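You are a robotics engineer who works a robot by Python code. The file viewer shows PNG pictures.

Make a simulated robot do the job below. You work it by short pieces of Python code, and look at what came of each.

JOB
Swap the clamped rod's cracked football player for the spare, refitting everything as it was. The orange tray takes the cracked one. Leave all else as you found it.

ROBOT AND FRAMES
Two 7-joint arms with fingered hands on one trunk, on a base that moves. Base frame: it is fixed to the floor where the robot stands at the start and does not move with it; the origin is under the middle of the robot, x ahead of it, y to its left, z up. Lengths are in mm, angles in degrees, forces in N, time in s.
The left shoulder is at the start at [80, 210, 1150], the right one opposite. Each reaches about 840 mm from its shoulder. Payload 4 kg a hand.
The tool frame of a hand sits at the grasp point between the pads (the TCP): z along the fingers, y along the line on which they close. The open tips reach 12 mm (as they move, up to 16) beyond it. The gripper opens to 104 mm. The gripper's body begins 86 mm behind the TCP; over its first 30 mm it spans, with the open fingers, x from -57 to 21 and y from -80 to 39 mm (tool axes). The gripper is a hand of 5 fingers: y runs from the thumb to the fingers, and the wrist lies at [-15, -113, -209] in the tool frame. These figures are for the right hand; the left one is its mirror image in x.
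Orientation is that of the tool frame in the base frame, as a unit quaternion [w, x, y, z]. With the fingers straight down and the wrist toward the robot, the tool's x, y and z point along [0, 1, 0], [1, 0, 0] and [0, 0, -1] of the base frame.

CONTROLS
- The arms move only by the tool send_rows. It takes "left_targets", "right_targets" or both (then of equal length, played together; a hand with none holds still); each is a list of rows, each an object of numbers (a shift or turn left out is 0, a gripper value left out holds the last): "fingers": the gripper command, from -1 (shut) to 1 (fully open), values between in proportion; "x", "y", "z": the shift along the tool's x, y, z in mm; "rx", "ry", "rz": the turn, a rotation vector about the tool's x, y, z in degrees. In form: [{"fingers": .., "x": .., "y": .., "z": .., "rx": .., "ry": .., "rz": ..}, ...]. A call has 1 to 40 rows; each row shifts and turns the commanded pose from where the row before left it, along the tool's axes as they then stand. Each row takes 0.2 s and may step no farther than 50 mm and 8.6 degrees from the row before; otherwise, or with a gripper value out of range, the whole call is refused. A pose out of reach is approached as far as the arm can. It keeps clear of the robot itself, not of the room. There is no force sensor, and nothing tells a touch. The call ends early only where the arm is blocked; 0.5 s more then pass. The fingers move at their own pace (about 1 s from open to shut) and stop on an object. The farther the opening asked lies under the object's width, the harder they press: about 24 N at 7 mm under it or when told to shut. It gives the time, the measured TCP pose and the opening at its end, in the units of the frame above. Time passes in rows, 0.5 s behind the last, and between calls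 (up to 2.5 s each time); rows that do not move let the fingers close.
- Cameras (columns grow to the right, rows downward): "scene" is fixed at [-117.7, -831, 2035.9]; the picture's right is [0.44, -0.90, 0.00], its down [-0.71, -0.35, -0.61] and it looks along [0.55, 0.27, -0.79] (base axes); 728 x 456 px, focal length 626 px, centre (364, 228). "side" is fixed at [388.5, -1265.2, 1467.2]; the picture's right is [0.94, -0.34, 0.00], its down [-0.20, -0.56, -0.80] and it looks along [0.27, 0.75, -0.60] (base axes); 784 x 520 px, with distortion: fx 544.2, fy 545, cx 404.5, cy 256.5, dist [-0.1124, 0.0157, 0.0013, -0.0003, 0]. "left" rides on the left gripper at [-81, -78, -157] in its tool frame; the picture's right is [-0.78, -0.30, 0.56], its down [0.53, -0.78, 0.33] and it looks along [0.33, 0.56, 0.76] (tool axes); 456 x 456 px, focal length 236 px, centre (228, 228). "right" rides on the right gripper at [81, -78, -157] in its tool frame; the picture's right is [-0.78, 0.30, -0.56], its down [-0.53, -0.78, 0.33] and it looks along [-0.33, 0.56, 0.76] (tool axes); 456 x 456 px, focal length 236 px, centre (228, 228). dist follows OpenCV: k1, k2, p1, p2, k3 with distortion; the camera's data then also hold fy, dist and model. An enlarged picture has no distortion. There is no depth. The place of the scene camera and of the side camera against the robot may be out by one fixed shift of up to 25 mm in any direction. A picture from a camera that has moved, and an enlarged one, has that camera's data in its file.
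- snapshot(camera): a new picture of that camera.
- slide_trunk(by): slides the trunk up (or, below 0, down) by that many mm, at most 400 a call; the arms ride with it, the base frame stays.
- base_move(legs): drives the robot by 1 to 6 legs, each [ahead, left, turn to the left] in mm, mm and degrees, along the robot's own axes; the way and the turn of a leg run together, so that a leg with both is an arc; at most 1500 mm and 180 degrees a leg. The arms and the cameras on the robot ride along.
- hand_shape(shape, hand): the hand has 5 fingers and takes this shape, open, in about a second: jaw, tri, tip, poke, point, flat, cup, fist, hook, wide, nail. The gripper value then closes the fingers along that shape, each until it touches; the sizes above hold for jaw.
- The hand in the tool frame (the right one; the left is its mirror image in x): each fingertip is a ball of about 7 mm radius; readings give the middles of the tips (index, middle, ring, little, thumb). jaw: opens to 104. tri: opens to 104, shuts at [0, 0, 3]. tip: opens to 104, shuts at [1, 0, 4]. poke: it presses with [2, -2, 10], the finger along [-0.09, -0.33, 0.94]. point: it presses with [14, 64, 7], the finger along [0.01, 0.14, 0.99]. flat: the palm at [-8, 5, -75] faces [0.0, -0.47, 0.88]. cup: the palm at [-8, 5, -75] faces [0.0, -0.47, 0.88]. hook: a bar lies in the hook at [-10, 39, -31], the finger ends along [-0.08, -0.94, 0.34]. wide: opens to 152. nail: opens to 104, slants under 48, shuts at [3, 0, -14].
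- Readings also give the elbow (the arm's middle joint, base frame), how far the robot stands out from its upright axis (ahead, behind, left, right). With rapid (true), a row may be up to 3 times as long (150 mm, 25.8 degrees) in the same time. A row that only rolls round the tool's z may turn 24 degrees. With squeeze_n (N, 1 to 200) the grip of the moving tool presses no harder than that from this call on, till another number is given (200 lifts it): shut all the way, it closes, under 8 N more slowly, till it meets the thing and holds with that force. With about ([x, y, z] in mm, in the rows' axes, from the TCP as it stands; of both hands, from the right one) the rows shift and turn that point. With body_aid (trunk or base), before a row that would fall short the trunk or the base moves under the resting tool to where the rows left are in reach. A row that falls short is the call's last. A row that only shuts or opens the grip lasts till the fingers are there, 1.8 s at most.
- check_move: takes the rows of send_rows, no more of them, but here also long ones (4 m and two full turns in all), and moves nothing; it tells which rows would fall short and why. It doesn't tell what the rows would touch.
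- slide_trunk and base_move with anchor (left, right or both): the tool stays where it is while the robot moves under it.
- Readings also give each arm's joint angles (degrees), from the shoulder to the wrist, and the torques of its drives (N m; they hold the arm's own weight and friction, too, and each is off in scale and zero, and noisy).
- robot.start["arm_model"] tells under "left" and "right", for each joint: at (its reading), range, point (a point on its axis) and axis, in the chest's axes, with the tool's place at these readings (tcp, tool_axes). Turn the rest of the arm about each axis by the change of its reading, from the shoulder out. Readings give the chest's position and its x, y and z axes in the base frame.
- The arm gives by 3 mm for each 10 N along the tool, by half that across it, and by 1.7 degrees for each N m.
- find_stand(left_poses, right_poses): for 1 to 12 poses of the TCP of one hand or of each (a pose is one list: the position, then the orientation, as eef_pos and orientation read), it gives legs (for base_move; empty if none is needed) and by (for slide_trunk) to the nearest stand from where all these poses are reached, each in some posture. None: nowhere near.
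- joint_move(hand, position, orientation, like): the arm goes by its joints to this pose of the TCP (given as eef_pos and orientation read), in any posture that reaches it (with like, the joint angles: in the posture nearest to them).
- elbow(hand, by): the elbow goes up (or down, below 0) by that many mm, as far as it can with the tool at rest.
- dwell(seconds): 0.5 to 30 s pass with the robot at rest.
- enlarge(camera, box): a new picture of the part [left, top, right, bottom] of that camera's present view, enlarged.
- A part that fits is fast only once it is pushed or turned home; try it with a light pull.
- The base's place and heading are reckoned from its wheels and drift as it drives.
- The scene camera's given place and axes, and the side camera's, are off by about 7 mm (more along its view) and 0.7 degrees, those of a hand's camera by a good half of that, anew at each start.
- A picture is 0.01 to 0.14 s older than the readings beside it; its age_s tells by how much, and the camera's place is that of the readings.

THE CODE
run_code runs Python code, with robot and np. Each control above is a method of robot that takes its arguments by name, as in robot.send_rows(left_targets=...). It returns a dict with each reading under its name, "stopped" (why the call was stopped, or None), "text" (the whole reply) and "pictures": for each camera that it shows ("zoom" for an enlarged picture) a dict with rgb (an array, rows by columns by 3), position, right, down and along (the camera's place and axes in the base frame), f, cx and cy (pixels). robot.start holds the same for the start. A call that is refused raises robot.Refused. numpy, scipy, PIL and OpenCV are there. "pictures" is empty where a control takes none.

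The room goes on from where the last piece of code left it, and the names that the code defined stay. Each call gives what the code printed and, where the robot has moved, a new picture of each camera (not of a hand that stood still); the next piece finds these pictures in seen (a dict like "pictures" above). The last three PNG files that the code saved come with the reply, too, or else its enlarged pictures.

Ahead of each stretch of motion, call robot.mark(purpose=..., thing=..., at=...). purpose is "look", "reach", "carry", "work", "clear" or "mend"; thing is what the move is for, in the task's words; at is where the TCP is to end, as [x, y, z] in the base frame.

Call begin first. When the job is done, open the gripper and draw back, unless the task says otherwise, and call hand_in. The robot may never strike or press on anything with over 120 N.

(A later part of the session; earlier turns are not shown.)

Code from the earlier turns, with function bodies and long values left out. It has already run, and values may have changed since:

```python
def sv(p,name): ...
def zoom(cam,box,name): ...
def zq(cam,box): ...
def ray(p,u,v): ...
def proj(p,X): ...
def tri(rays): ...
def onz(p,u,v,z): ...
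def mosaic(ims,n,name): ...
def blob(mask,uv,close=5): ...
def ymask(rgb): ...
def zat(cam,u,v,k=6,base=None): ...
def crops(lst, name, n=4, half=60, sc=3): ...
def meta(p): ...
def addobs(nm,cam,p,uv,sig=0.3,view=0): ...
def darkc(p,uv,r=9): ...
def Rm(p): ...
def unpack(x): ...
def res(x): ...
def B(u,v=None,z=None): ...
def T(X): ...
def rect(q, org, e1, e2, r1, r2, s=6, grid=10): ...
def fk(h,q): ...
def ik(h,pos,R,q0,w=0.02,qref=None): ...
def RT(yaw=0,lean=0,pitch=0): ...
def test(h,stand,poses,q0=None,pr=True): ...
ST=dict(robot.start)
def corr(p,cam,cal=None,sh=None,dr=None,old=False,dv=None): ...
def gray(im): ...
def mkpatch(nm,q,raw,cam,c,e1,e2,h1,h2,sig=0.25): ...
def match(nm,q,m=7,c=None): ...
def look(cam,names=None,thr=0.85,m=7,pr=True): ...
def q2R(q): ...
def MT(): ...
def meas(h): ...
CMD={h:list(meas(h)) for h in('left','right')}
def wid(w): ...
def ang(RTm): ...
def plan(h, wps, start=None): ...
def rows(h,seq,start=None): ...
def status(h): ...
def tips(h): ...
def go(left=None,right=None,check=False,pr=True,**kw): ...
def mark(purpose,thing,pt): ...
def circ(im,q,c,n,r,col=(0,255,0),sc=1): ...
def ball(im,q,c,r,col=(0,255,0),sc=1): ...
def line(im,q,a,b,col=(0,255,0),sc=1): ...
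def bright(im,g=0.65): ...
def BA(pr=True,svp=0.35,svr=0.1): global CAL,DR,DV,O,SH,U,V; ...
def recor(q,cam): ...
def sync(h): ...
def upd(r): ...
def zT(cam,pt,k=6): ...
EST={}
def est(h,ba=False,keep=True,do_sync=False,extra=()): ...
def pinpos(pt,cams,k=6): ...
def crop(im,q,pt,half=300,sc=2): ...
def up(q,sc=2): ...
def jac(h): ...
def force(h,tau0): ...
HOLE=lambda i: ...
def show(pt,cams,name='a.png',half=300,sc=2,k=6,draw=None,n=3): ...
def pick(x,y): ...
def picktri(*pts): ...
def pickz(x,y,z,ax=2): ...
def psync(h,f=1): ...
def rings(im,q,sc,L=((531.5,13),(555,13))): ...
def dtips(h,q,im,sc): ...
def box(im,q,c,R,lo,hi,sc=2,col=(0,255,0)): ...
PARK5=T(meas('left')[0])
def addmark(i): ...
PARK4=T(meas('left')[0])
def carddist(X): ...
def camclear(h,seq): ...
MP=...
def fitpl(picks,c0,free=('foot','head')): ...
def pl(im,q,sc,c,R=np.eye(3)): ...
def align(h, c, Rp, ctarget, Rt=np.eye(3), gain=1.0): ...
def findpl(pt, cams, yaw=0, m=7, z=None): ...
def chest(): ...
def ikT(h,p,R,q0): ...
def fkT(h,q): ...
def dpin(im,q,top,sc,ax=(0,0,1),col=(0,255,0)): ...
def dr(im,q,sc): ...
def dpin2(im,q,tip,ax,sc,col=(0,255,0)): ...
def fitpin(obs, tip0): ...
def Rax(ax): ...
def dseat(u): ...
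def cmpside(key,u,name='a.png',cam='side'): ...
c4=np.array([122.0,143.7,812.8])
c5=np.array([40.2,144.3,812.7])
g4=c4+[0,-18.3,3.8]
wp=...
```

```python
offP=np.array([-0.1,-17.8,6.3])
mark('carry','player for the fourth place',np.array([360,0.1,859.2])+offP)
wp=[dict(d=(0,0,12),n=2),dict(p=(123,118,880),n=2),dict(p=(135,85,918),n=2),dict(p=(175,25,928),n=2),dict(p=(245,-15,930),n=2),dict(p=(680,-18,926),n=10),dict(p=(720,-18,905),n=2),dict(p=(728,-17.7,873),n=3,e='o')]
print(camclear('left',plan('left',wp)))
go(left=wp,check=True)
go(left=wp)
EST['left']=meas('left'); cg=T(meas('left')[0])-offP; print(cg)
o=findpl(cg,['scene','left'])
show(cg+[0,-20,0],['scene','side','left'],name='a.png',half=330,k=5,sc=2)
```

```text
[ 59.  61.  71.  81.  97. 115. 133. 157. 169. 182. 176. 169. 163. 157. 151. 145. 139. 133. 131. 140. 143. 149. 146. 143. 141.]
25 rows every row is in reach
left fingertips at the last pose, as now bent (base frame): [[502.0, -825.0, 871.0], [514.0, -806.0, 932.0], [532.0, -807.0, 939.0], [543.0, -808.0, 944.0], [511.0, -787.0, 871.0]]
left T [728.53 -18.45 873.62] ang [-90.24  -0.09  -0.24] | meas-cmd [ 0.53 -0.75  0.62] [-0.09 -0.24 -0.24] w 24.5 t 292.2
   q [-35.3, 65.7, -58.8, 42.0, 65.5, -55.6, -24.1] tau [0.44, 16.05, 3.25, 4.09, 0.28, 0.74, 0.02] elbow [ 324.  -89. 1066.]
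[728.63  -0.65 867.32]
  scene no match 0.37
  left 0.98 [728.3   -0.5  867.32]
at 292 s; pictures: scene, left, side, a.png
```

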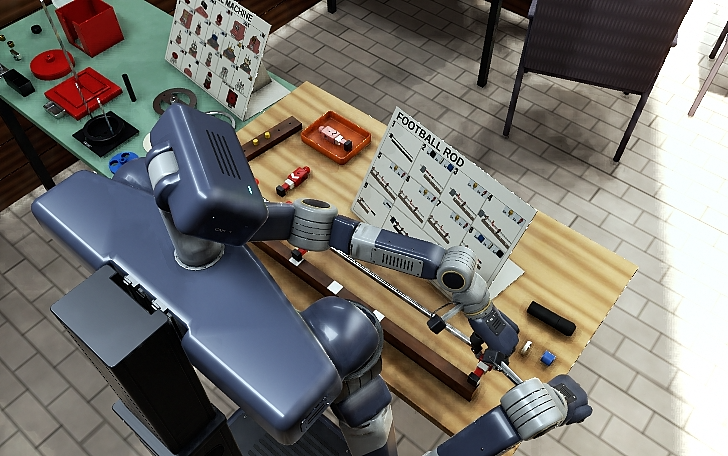

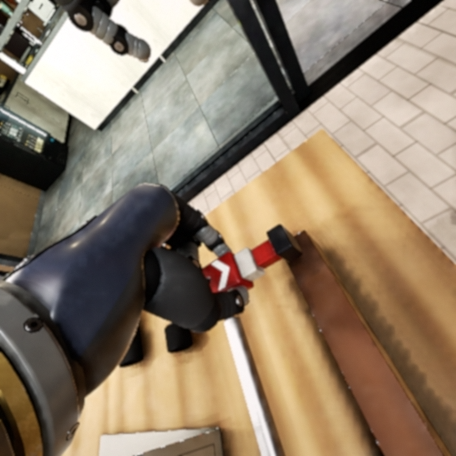

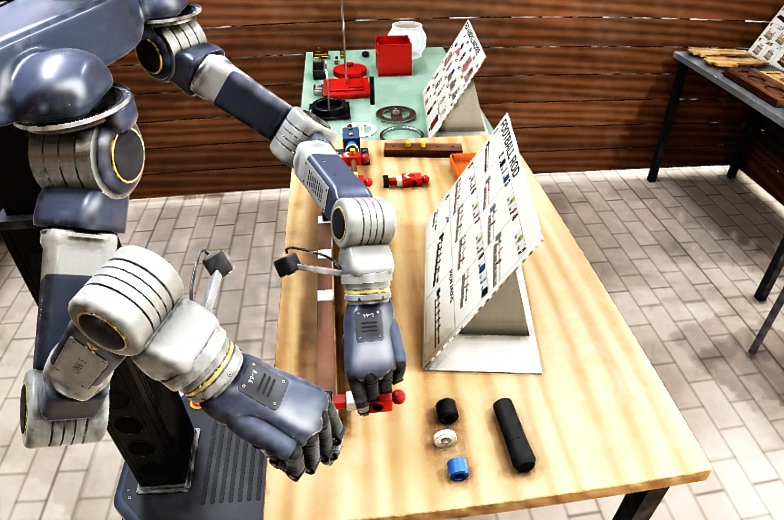

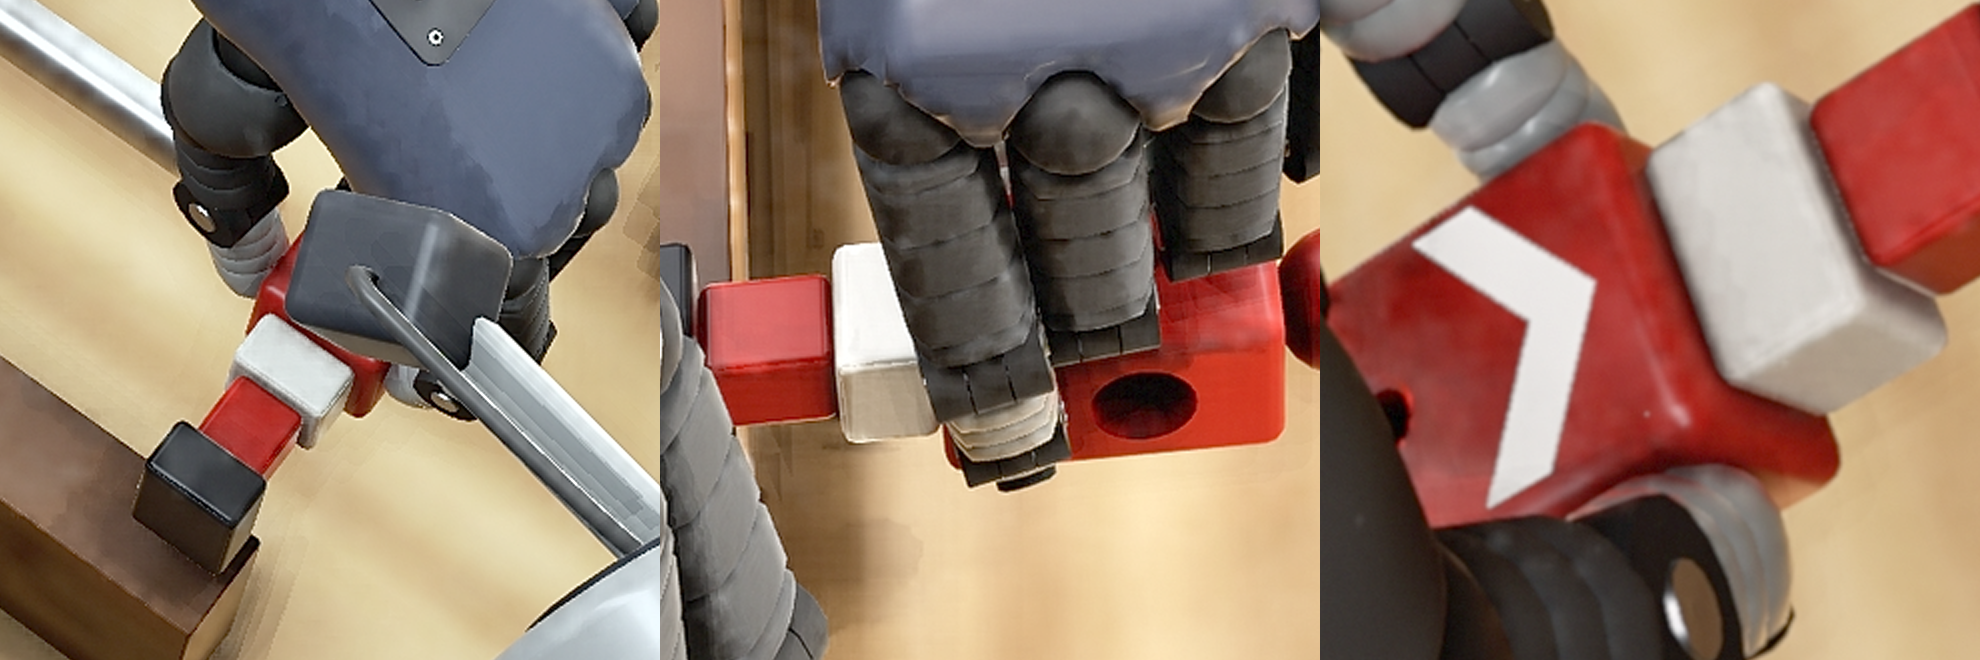

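```python
cg=np.array([728.4,-0.55,867.3]); print(MP)
show(cg+[0,-15,0],['scene','side'],name='a.png',half=480,k=4,sc=3,n=2,draw=lambda im,q,sc:pl(im,q,sc,cg))
```

```text
{'hole': (0, 0, 12.9), 'bin': (-15, 0, 0), 'bout': (15, 0, 0), 'head': (0, 29.2, 0), 'cA': (12.1, -8.2, 13), 'cB': (12.1, -14.8, 13), 'cT': (0, -23.2, 13), 'cI': (0, -16.3, 13), 'cC': (-12.1, -8.2, 13), 'cD': (-12.1, -14.8, 13), 'foot': (0, -67.8, 12.8)}
at 292 s; pictures: a.png
```

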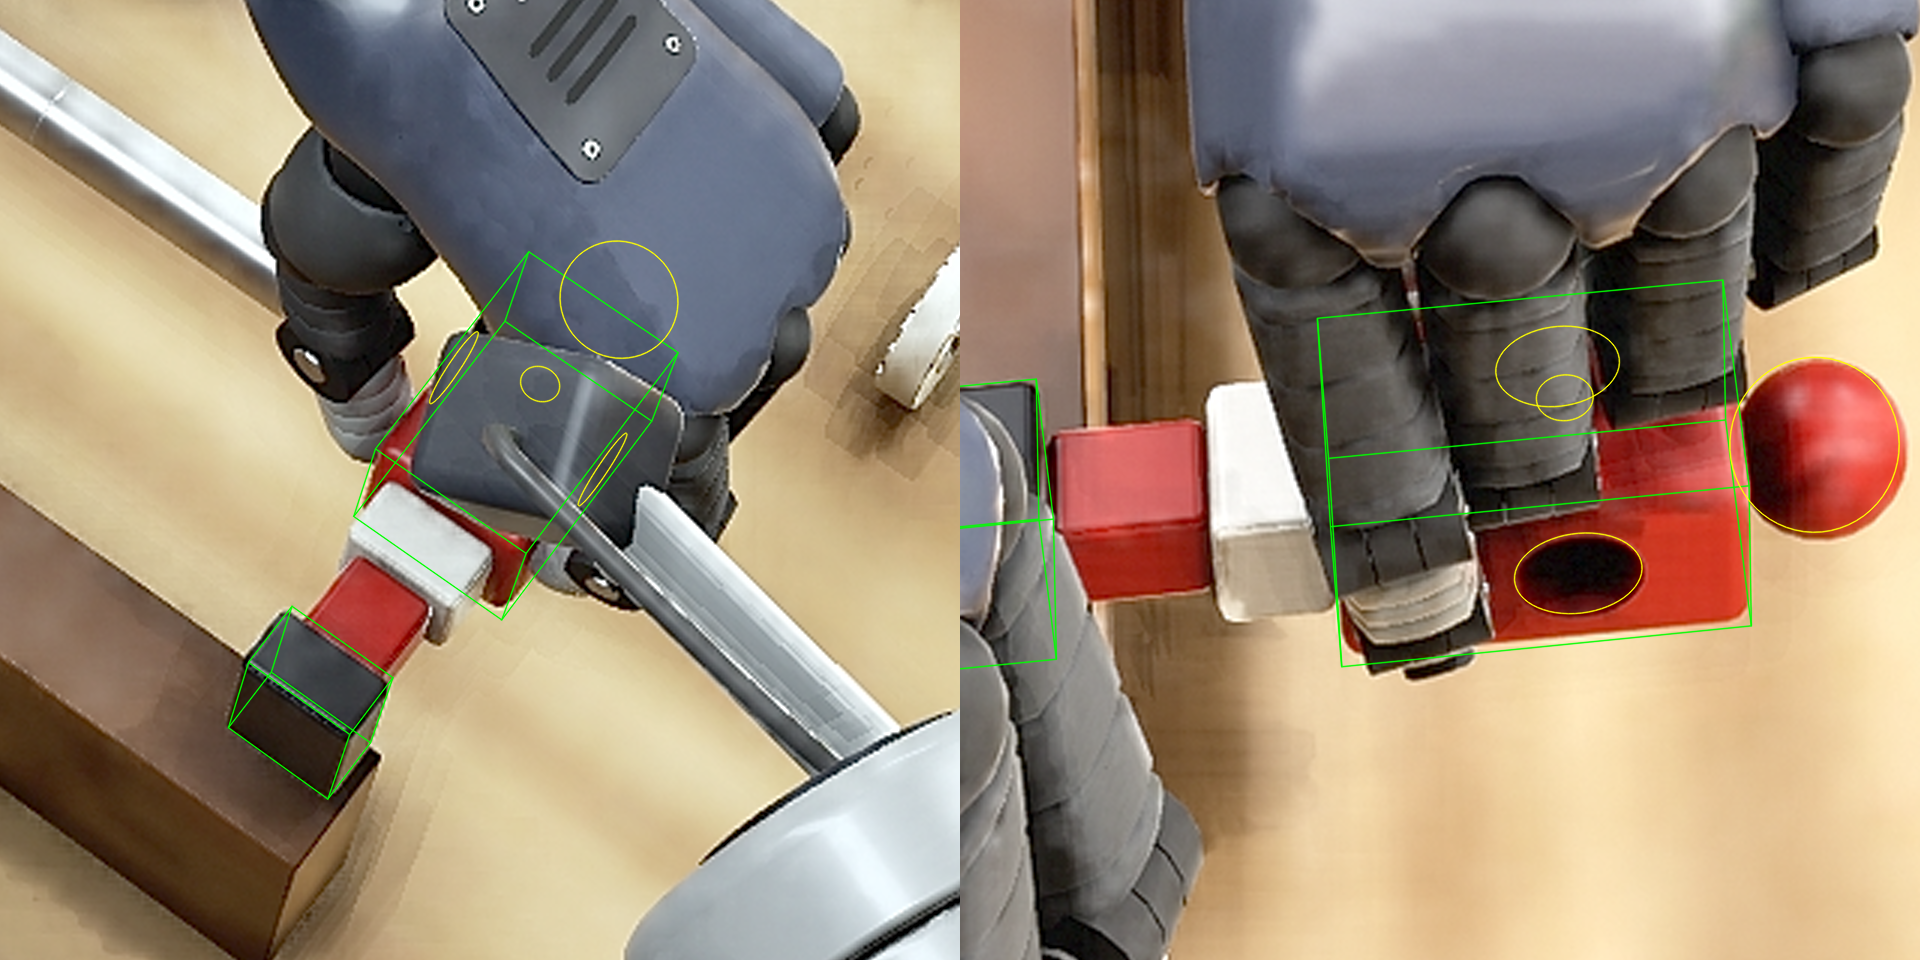

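```python
go(left=[dict(d=(-10.9,0.4,-7.6),n=3,e='o')])
tau0=list(ST['left_joint torques'])
cg=np.array([717.5,0.1,859.6]); print(T(meas('left')[0])-offP)
o=findpl(cg,['scene','left'])
show(cg+[0,-15,0],['scene','side'],name='a.png',half=480,k=4,sc=3,n=2,draw=lambda im,q,sc:pl(im,q,sc,cg))
```

```text
left T [717.75 -18.88 866.32] ang [-90.24  -0.09  -0.24] | meas-cmd [ 0.65 -1.58  0.92] [-0.09 -0.24 -0.24] w 24.5 t 293.2
   q [-33.0, 63.8, -59.2, 45.1, 64.6, -55.8, -23.7] tau [0.88, 15.15, 3.68, 4.22, 0.26, 0.72, -0.01] elbow [ 314.  -91. 1057.]
[717.85  -1.08 860.02]
  scene no match 0.65
  left 0.98 [718.36   1.84 859.6 ]
at 293 s; pictures: scene, left, side, a.png
```

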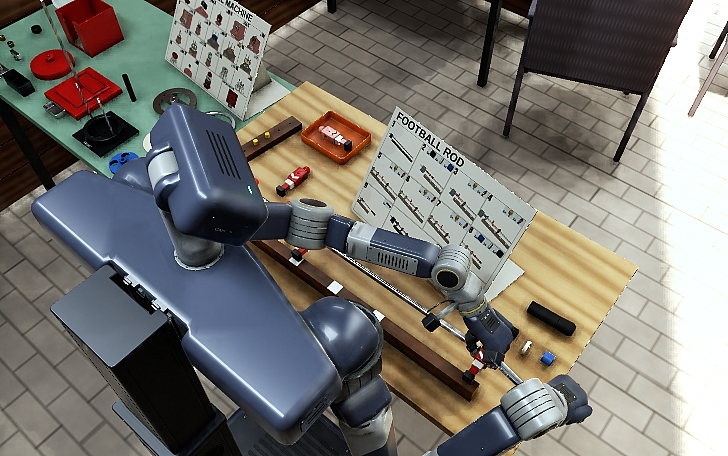

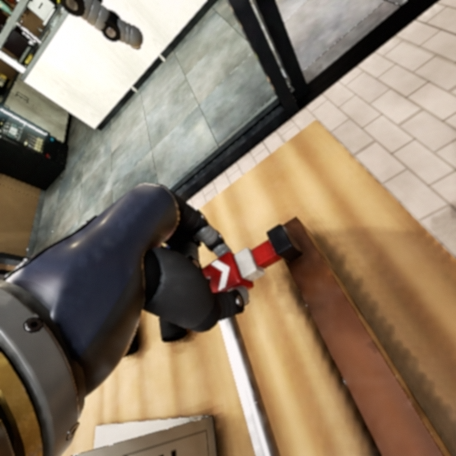

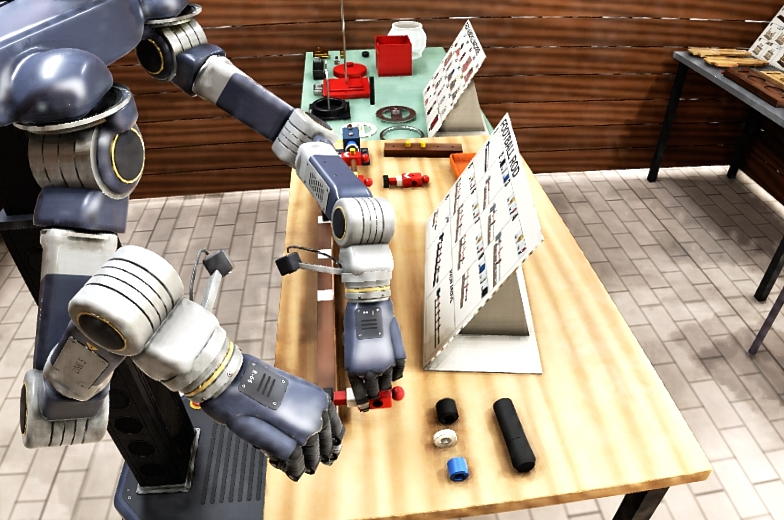

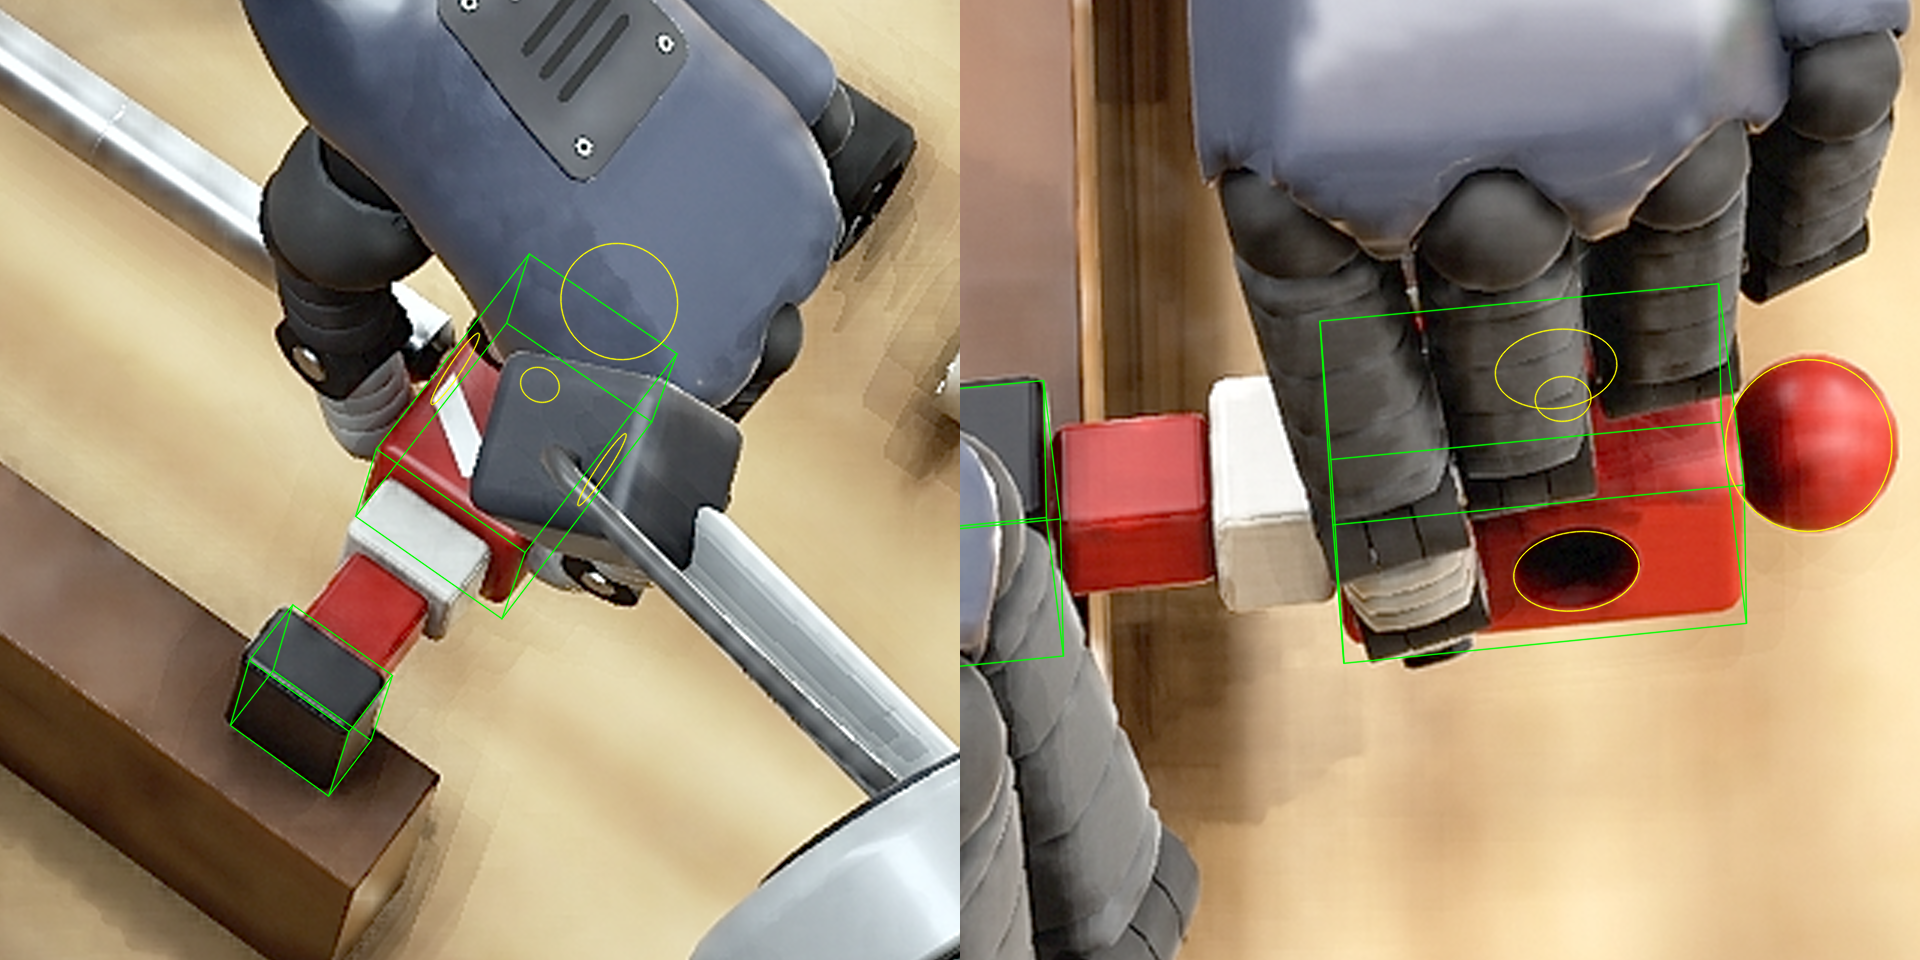

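```python
go(left=[dict(d=(-8,0,-0.2),n=3),dict(d=(-26,0,0),n=6)])
print('F',MT().T@force('left',tau0))
cg=np.array([683.5,0.1,859.4]); print(T(meas('left')[0])-offP)
o=findpl(cg,['scene','left'])
show(cg+[0,-15,0],['scene','side'],name='a.png',half=480,k=4,sc=3,n=2,draw=lambda im,q,sc:pl(im,q,sc,cg))
```

```text
left T [682.77 -17.6  866.72] ang [-90.24   0.05  -0.46] | meas-cmd [-0.33 -0.3   1.52] [ 0.05 -0.46 -0.24] w 24.5 t 295.3
   q [-25.3, 61.0, -62.3, 55.4, 63.4, -57.9, -21.0] tau [0.38, 14.62, 4.45, 3.79, 0.21, 0.77, 0.03] elbow [ 276.  -81. 1046.]
F [-0.11  0.8  -0.52]
[682.87   0.2  860.42]
  scene 0.98 [682.04   1.18 859.4 ]
  left 0.98 [682.2    1.74 859.4 ]
  tri [682.04   1.35 859.6 ] [0.24 0.24]
at 295 s; pictures: scene, left, side, a.png
```

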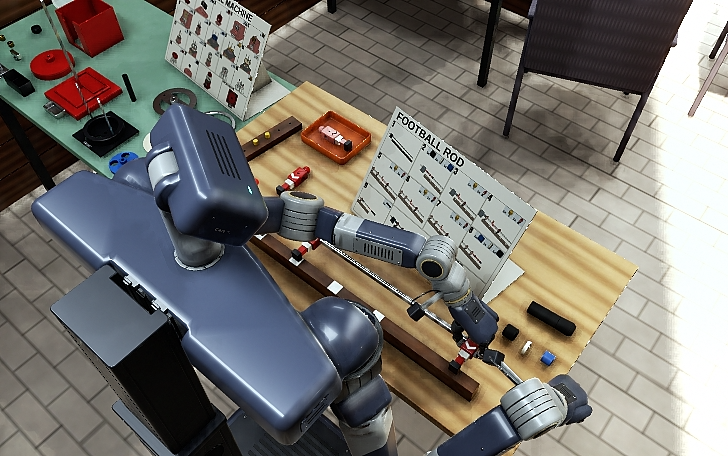

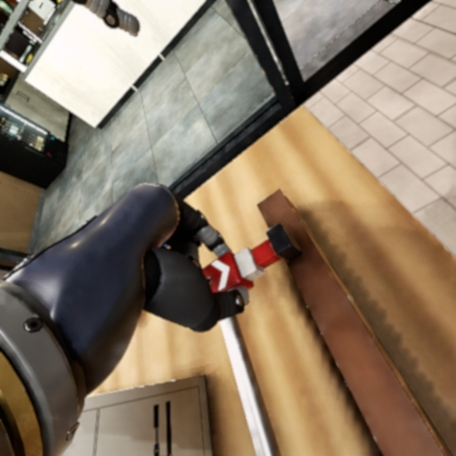

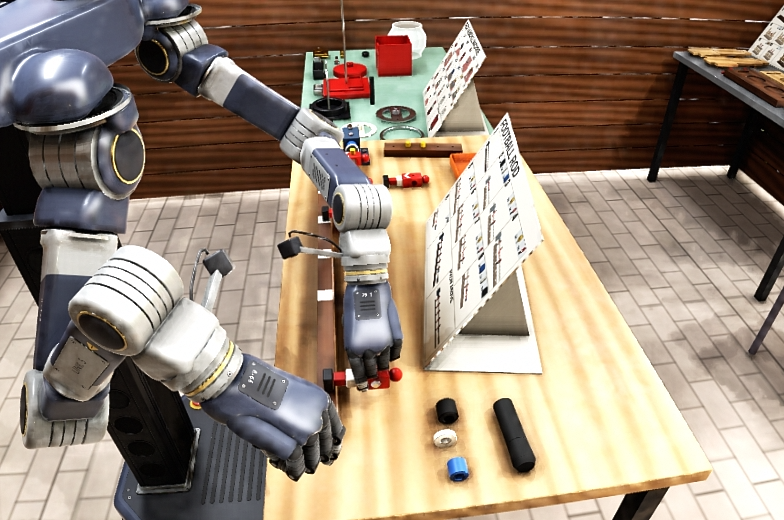

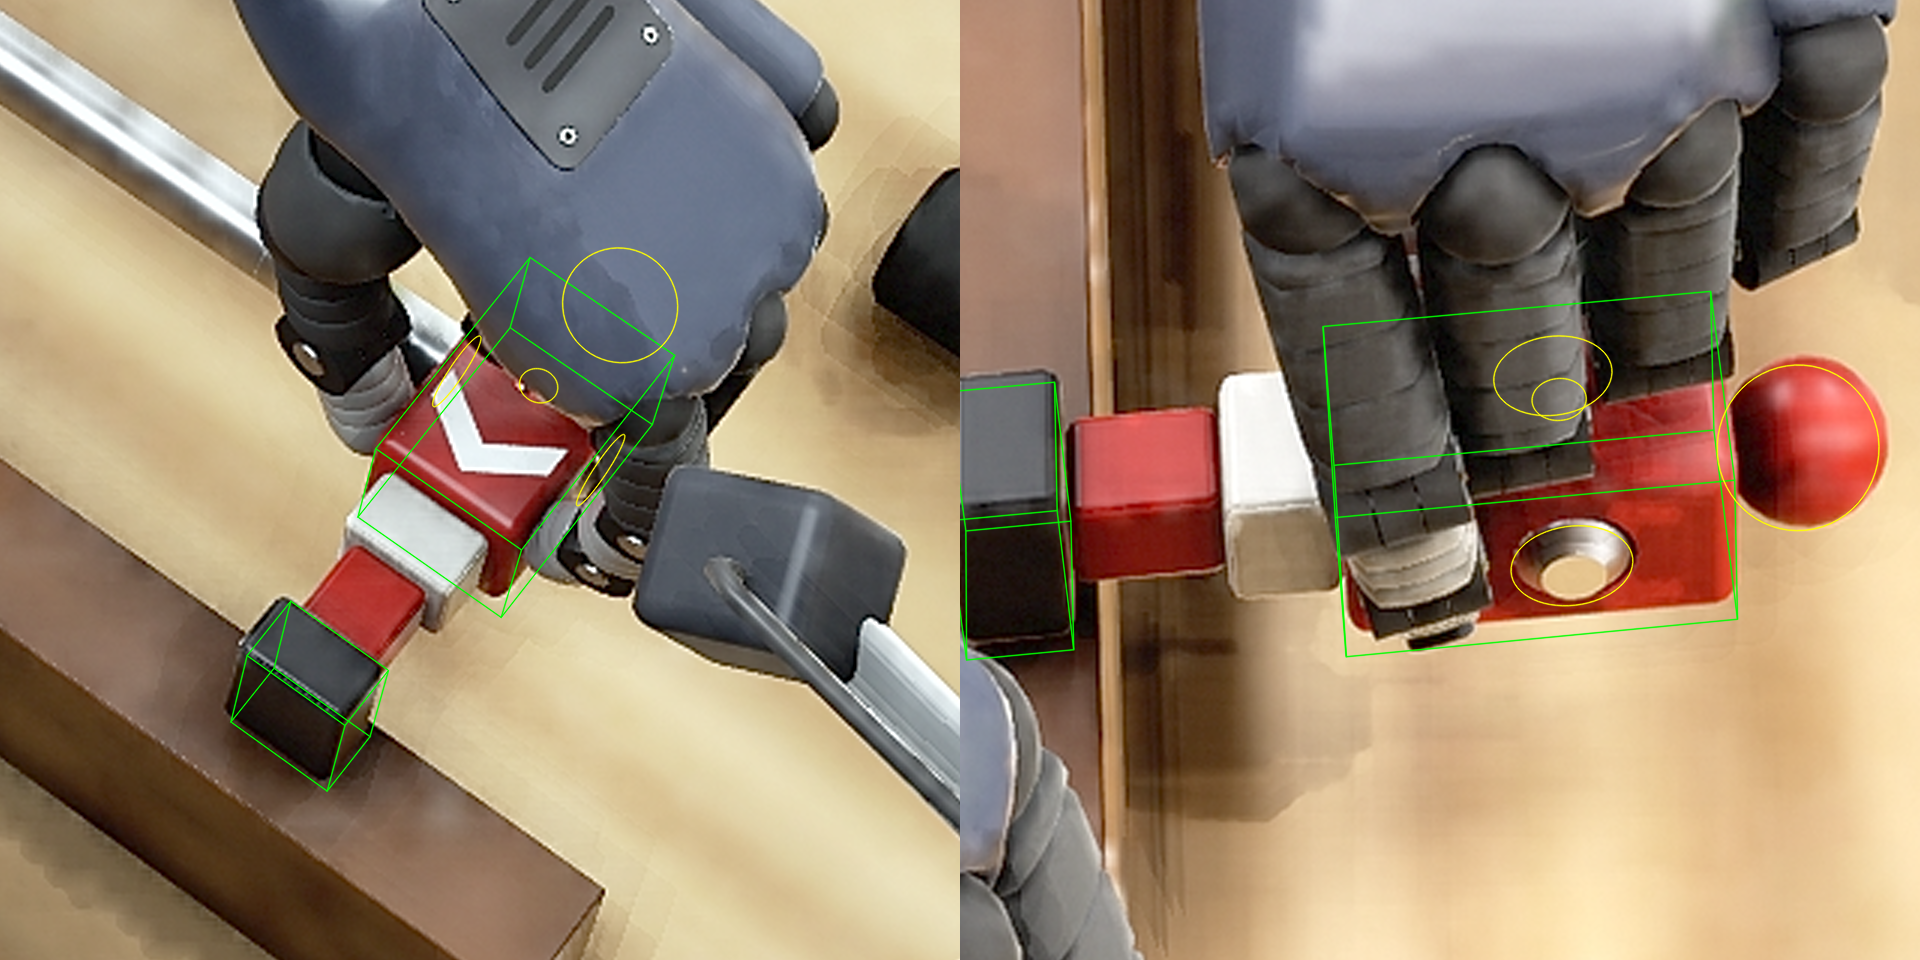

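```python
print(T(CMD['left'][0]))
go(left=[dict(p=(380,-18.6,866.0),v=24,e='i'),dict(p=(363,-18.6,866.1),n=2,e='o')],squeeze_n=8)
est('left',keep=False)
o=findpl((362,0,859),['scene','left'])
show((360,0,872),['scene','side','left'],name='a.png',half=300,k=6)
```

```text
[683.1 -17.3 865.2]
left T [362.58 -19.72 865.82] ang [-90.24   0.05  -0.46] | meas-cmd [-0.42 -1.12 -0.28] [ 0.05 -0.46 -0.24] w 24.2 t 299.0
   q [42.6, 39.7, -75.8, 102.4, 66.7, -81.3, -43.2] tau [-0.01, 7.64, 3.49, 3.87, 0.62, 0.56, 0.07] elbow [  42. -193.  965.]
 est left 5 pts dv [-0.05 -0.45  0.47 -0.03 -0.05  0.01] res 0.08 T [363.03 -19.65 866.3 ] ang [-90.23   0.11  -0.47] est-cmd [ 0.03 -1.05  0.2 ]
  scene 0.95 [361.38   0.08 859.  ]
  left 0.98 [361.93   0.28 859.  ]
  tri [361.61  -0.12 859.57] [0.08 0.08]
at 299 s; pictures: scene, left, side, a.png
```

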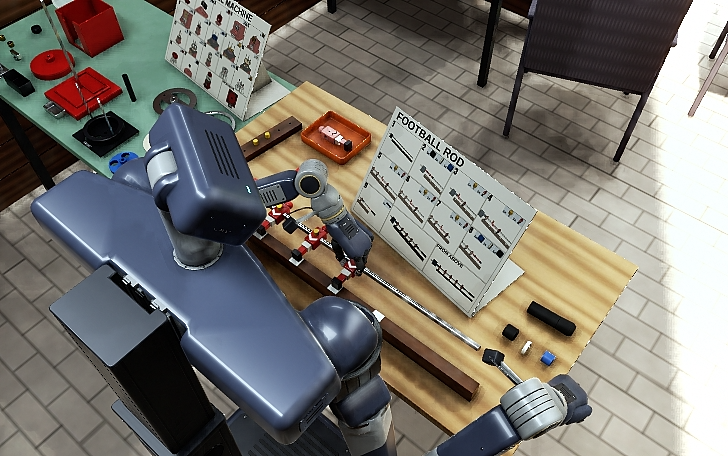

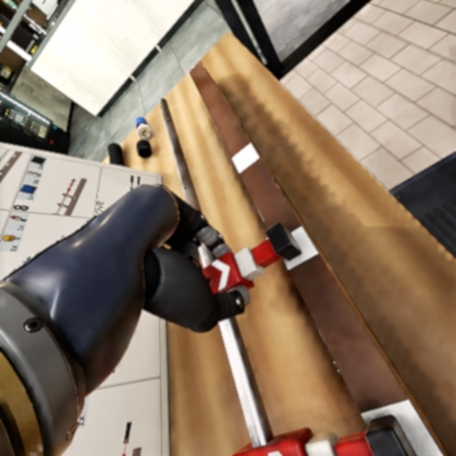

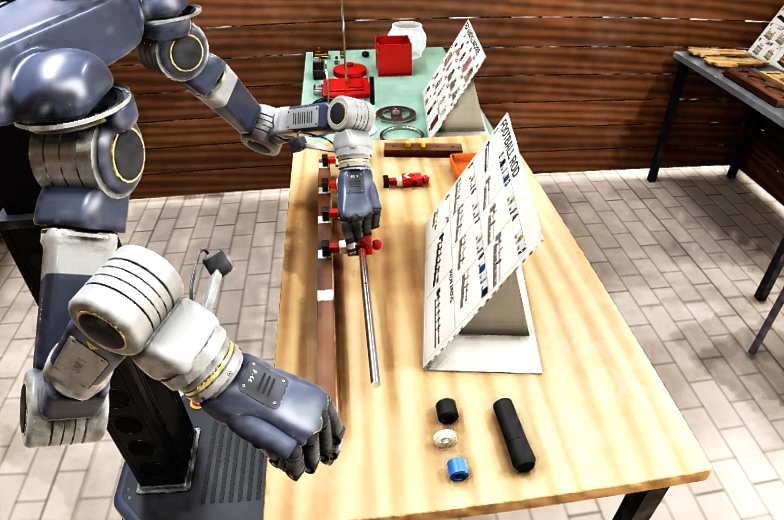

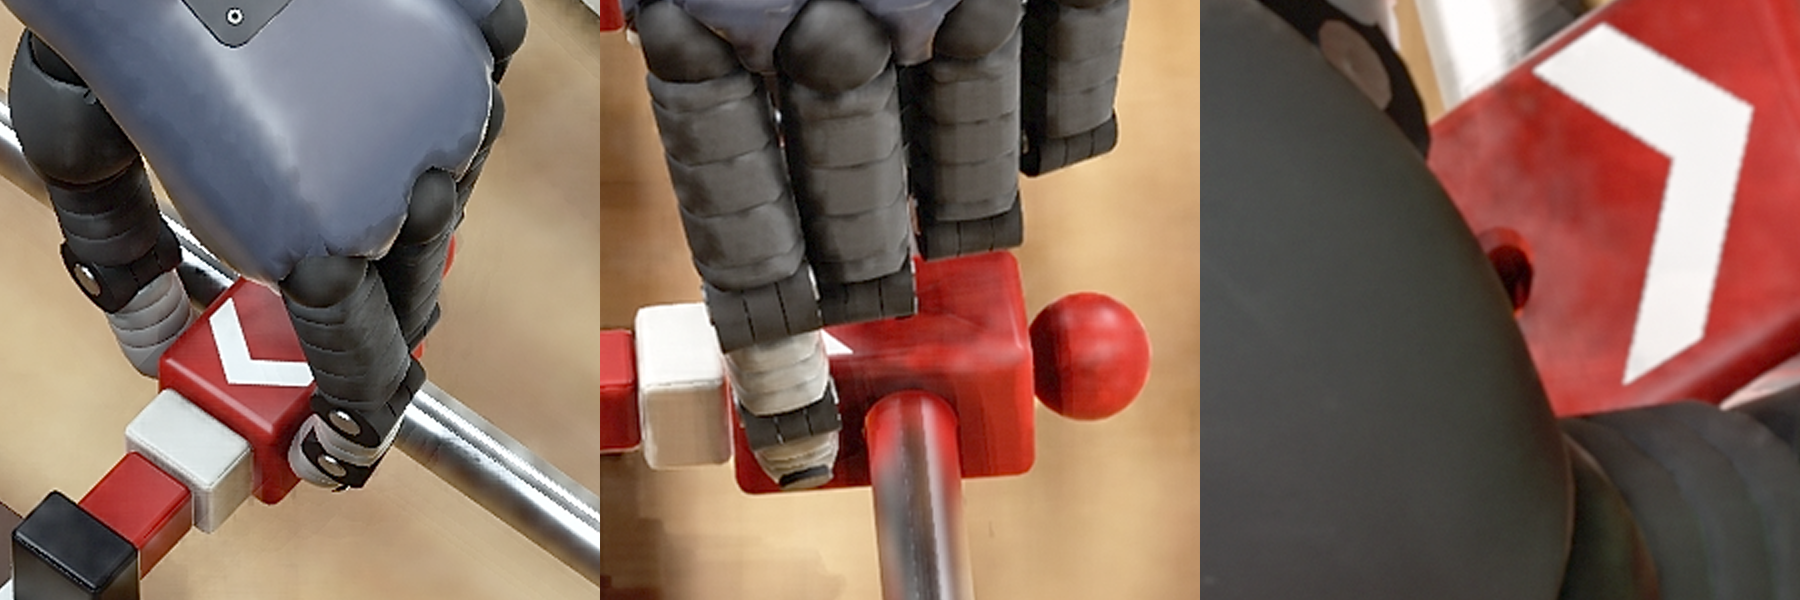

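```python
go(left=[dict(d=(-1.6,0,-0.4),n=2)],pr=False)
est('left',keep=False)
o=findpl((360,0,859),['scene','left'])
if abs(o['tri'][0]-360)<0.5:
    mark('clear','player for the fourth place',(360,-18.6,900))
    go(left=[dict(w=24,n=1),dict(w=42,n=4)])
    est('left',keep=False)
    o=findpl((360,0,859),['scene','left'])
cmpside('p4',360)
```

```text
est left 5 pts dv [ 0.06 -0.88  0.21  0.   -0.02 -0.02] res 0.09 T [360.72 -17.92 866.44] ang [-90.27   0.08  -0.45] est-cmd [-0.68  0.68  0.74]
  scene 0.95 [360.12   0.32 859.  ]
  left 0.98 [360.27   0.44 859.  ]
  tri [360.18   0.3  859.15] [0.05 0.05]
left T [360.79 -18.19 864.22] ang [-90.13   0.04  -0.34] | meas-cmd [-0.61  0.41 -1.48] [ 0.04 -0.34 -0.13] w 41.7 t 302.1
   q [43.0, 39.5, -75.9, 102.1, 66.7, -81.2, -43.7] tau [0.4, 6.64, 3.38, 4.12, 0.51, 0.53, -0.01] elbow [  40. -199.  963.]
 est left 5 pts dv [-0.21 -1.29  0.05  0.02 -0.03 -0.05] res 0.12 T [362.1  -18.08 864.28] ang [-90.18   0.06  -0.31] est-cmd [ 0.7   0.52 -1.42]
  scene 0.98 [359.95   0.39 859.  ]
  left 0.98 [359.84   0.63 859.  ]
  tri [359.87   0.56 858.89] [0.11 0.11]
at 302 s; pictures: scene, left, side, a.png
```

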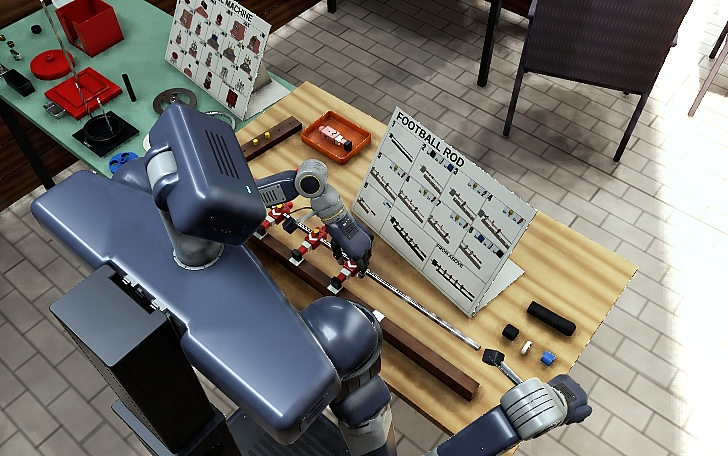

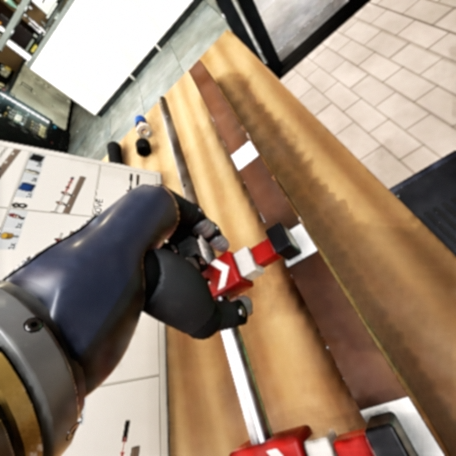

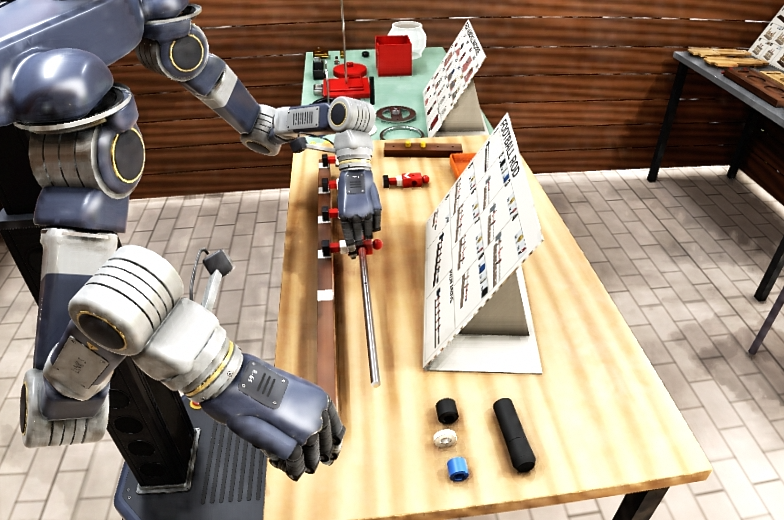

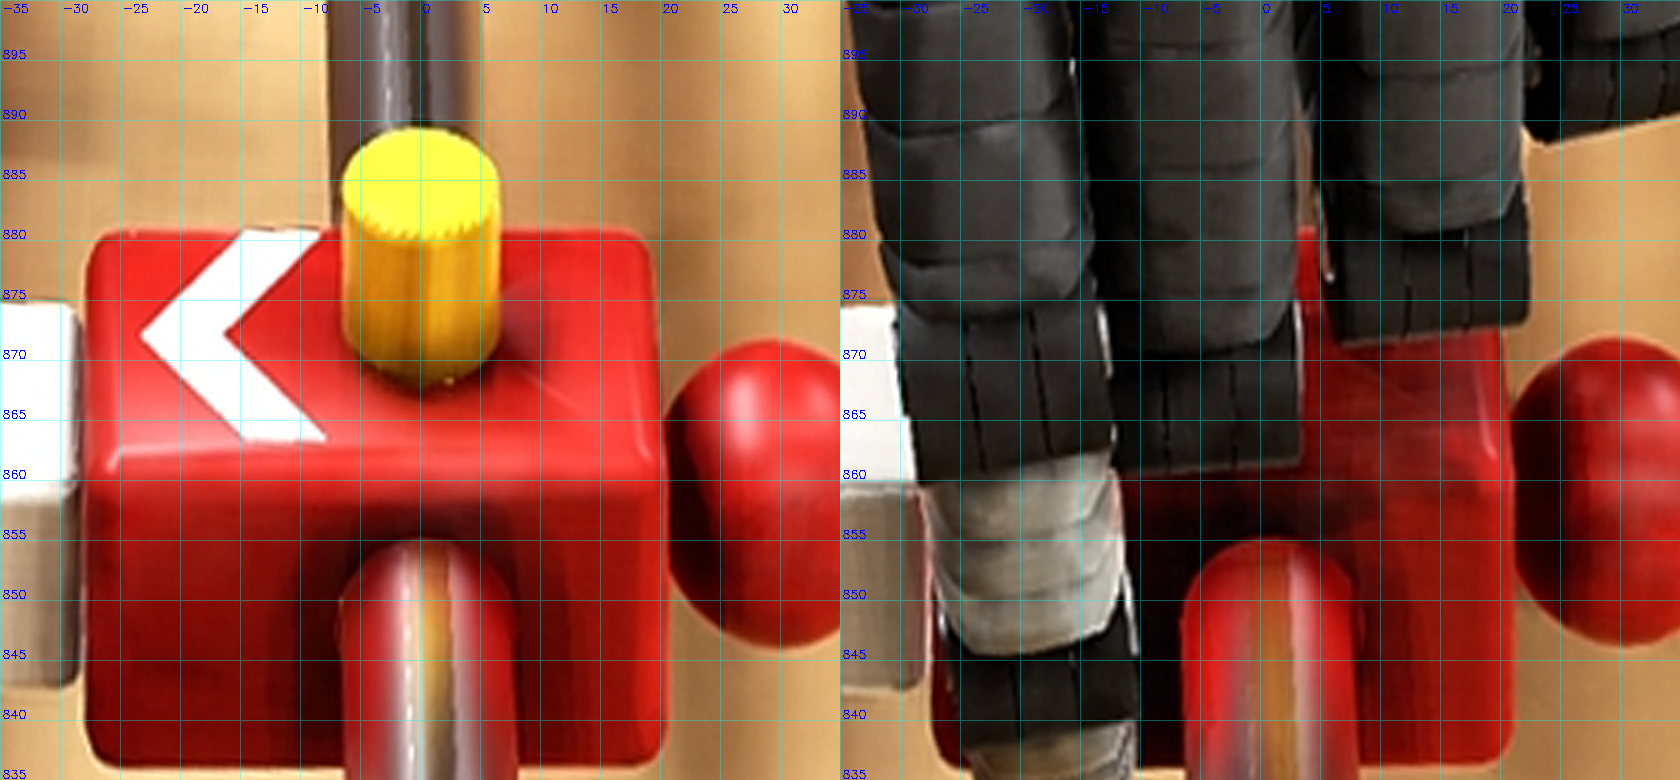

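```python
h2=HOLE(2); print(h2)
mark('reach','pin for the fourth player',(h2[0],h2[1],833))
a=h2[:2]+[-1.8,-1.8]
wp=[dict(p=(361.4,-18.6,884),n=2,e='i'),dict(p=(350,-16,915),R=RT(-85),n=1),dict(p=(180,20,920),R=RT(-47),w=36,n=5),dict(p=(-105,140,895),R=RT(18),w=28,n=9),dict(p=(a[0],a[1],868),R=RT(25),n=2),dict(p=(a[0],a[1],851),n=2)]
print(camclear('left',plan('left',wp)))
go(left=wp,squeeze_n=12)
est('left',keep=False,extra=['hole4','hole5'])
def dr(im,q,sc):
    dtips('left',q,im,sc)
    for i in (2,3): dpin(im,q,HOLE(i)+[0,0,13],sc)
show((h2[0],h2[1],830),['scene','side','left'],name='a.png',half=300,k=6,draw=dr)
findpl((360,0,859),['scene'])
```

```text
[-127.71  152.85  821.49]
[141. 145. 159. 156. 154. 152. 150. 149. 146. 150. 162. 180. 202. 227. 255. 264. 266. 263. 261. 258. 255.]
left T [-129.27  153.6   847.22] ang [24.58 -0.57 -0.02] | meas-cmd [ 0.23  2.56 -3.78] [ 0.26 -0.51 -0.42] w 28.7 t 307.2
   q [64.5, 48.1, -50.9, 67.0, 31.9, -63.0, 7.5] tau [0.02, 13.42, 3.21, 5.04, -0.17, 0.69, 0.03] elbow [ -20. -240.  990.]
 est left 2 pts dv [ 0.32 -0.41 -0.06 -0.01  0.   -0.  ] res 0.09 T [-128.94  154.01  847.16] ang [24.57 -0.58 -0.02] est-cmd [ 0.56  2.96 -3.84]
  scene 0.99 [359.99   0.45 859.  ]
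at 307 s; pictures: scene, left, side, a.png
```

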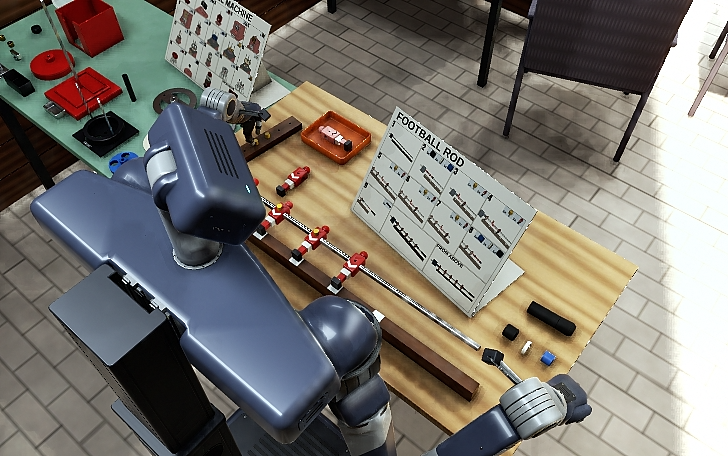

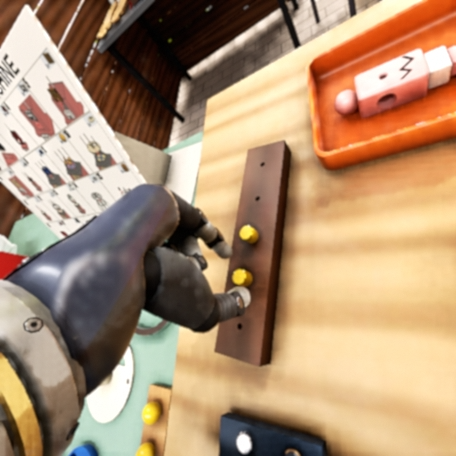

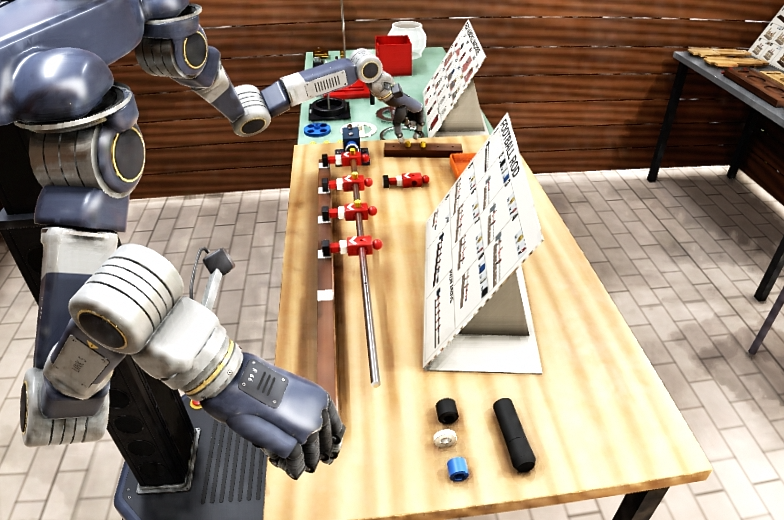

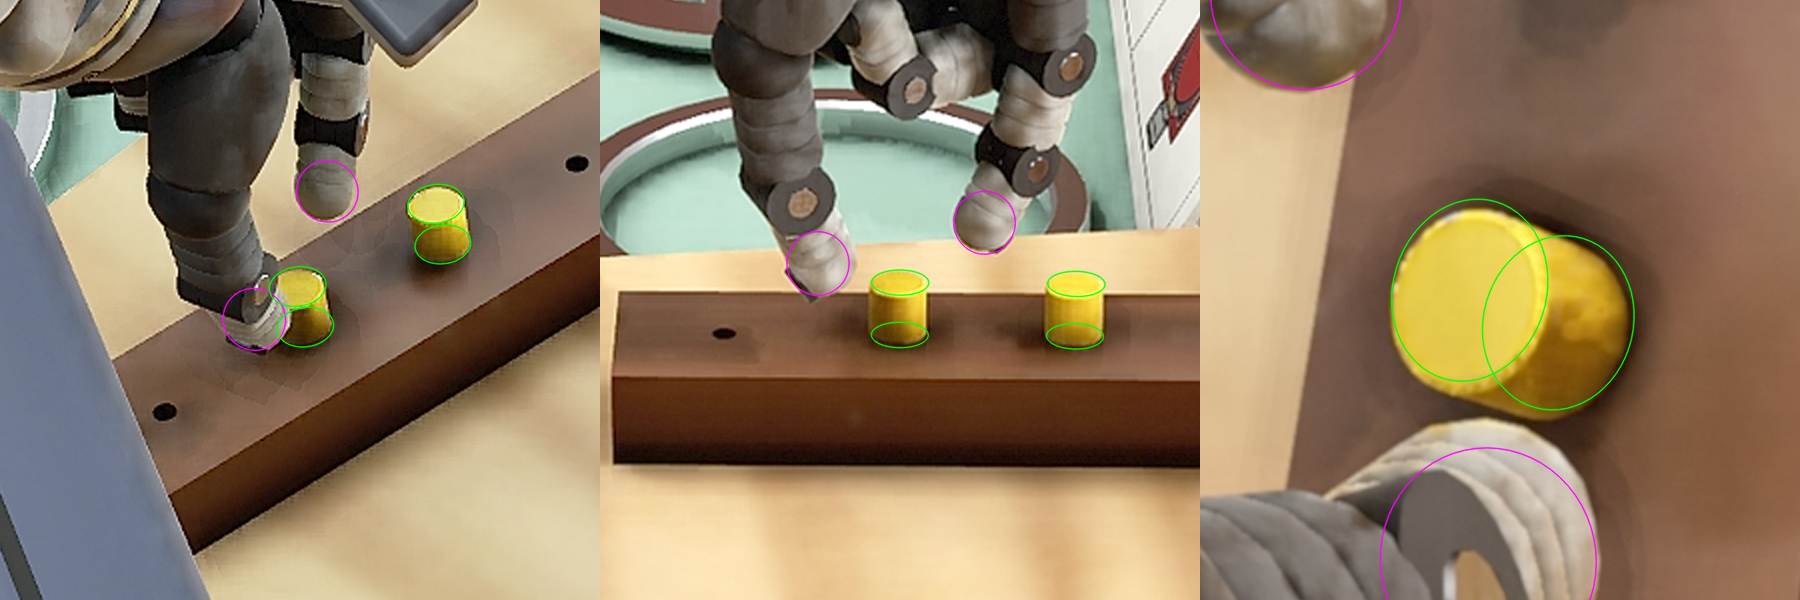

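```python
go(left=[dict(d=(0.0,-1.2,-7),w=24,n=1),dict(d=(0,0,-6.0),w=20,n=2)])
est('left',keep=False,extra=['hole4','hole5','hole1'])
print(np.array(ST['left_fingertips']))
show((h2[0],h2[1],830),['scene','side','left'],name='a.png',half=300,k=6,draw=dr)
```

```text
left T [-129.59  150.96  834.12] ang [24.58 -0.57 -0.02] | meas-cmd [-0.08  1.12 -3.88] [ 0.26 -0.51 -0.42] w 22.7 t 308.2
   q [64.6, 46.8, -51.1, 66.2, 31.3, -61.2, 6.9] tau [0.46, 12.46, 3.3, 5.16, -0.12, 0.82, 0.04] elbow [ -14. -243.  987.]
 est left 3 pts dv [ 0.39  0.99  0.5   0.02  0.01 -0.02] res 0.06 T [-130.67  151.12  834.62] ang [24.56 -0.55 -0.02] est-cmd [-1.16  1.27 -3.38]
[[ -1.8  16.2   3. ]
 [  9.   -4.5 -47. ]
 [ 24.9  -6.7 -55.6]
 [ 36.1  -7.6 -61.8]
 [  0.5 -16.8   2.8]]
at 308 s; pictures: scene, left, side, a.png
```

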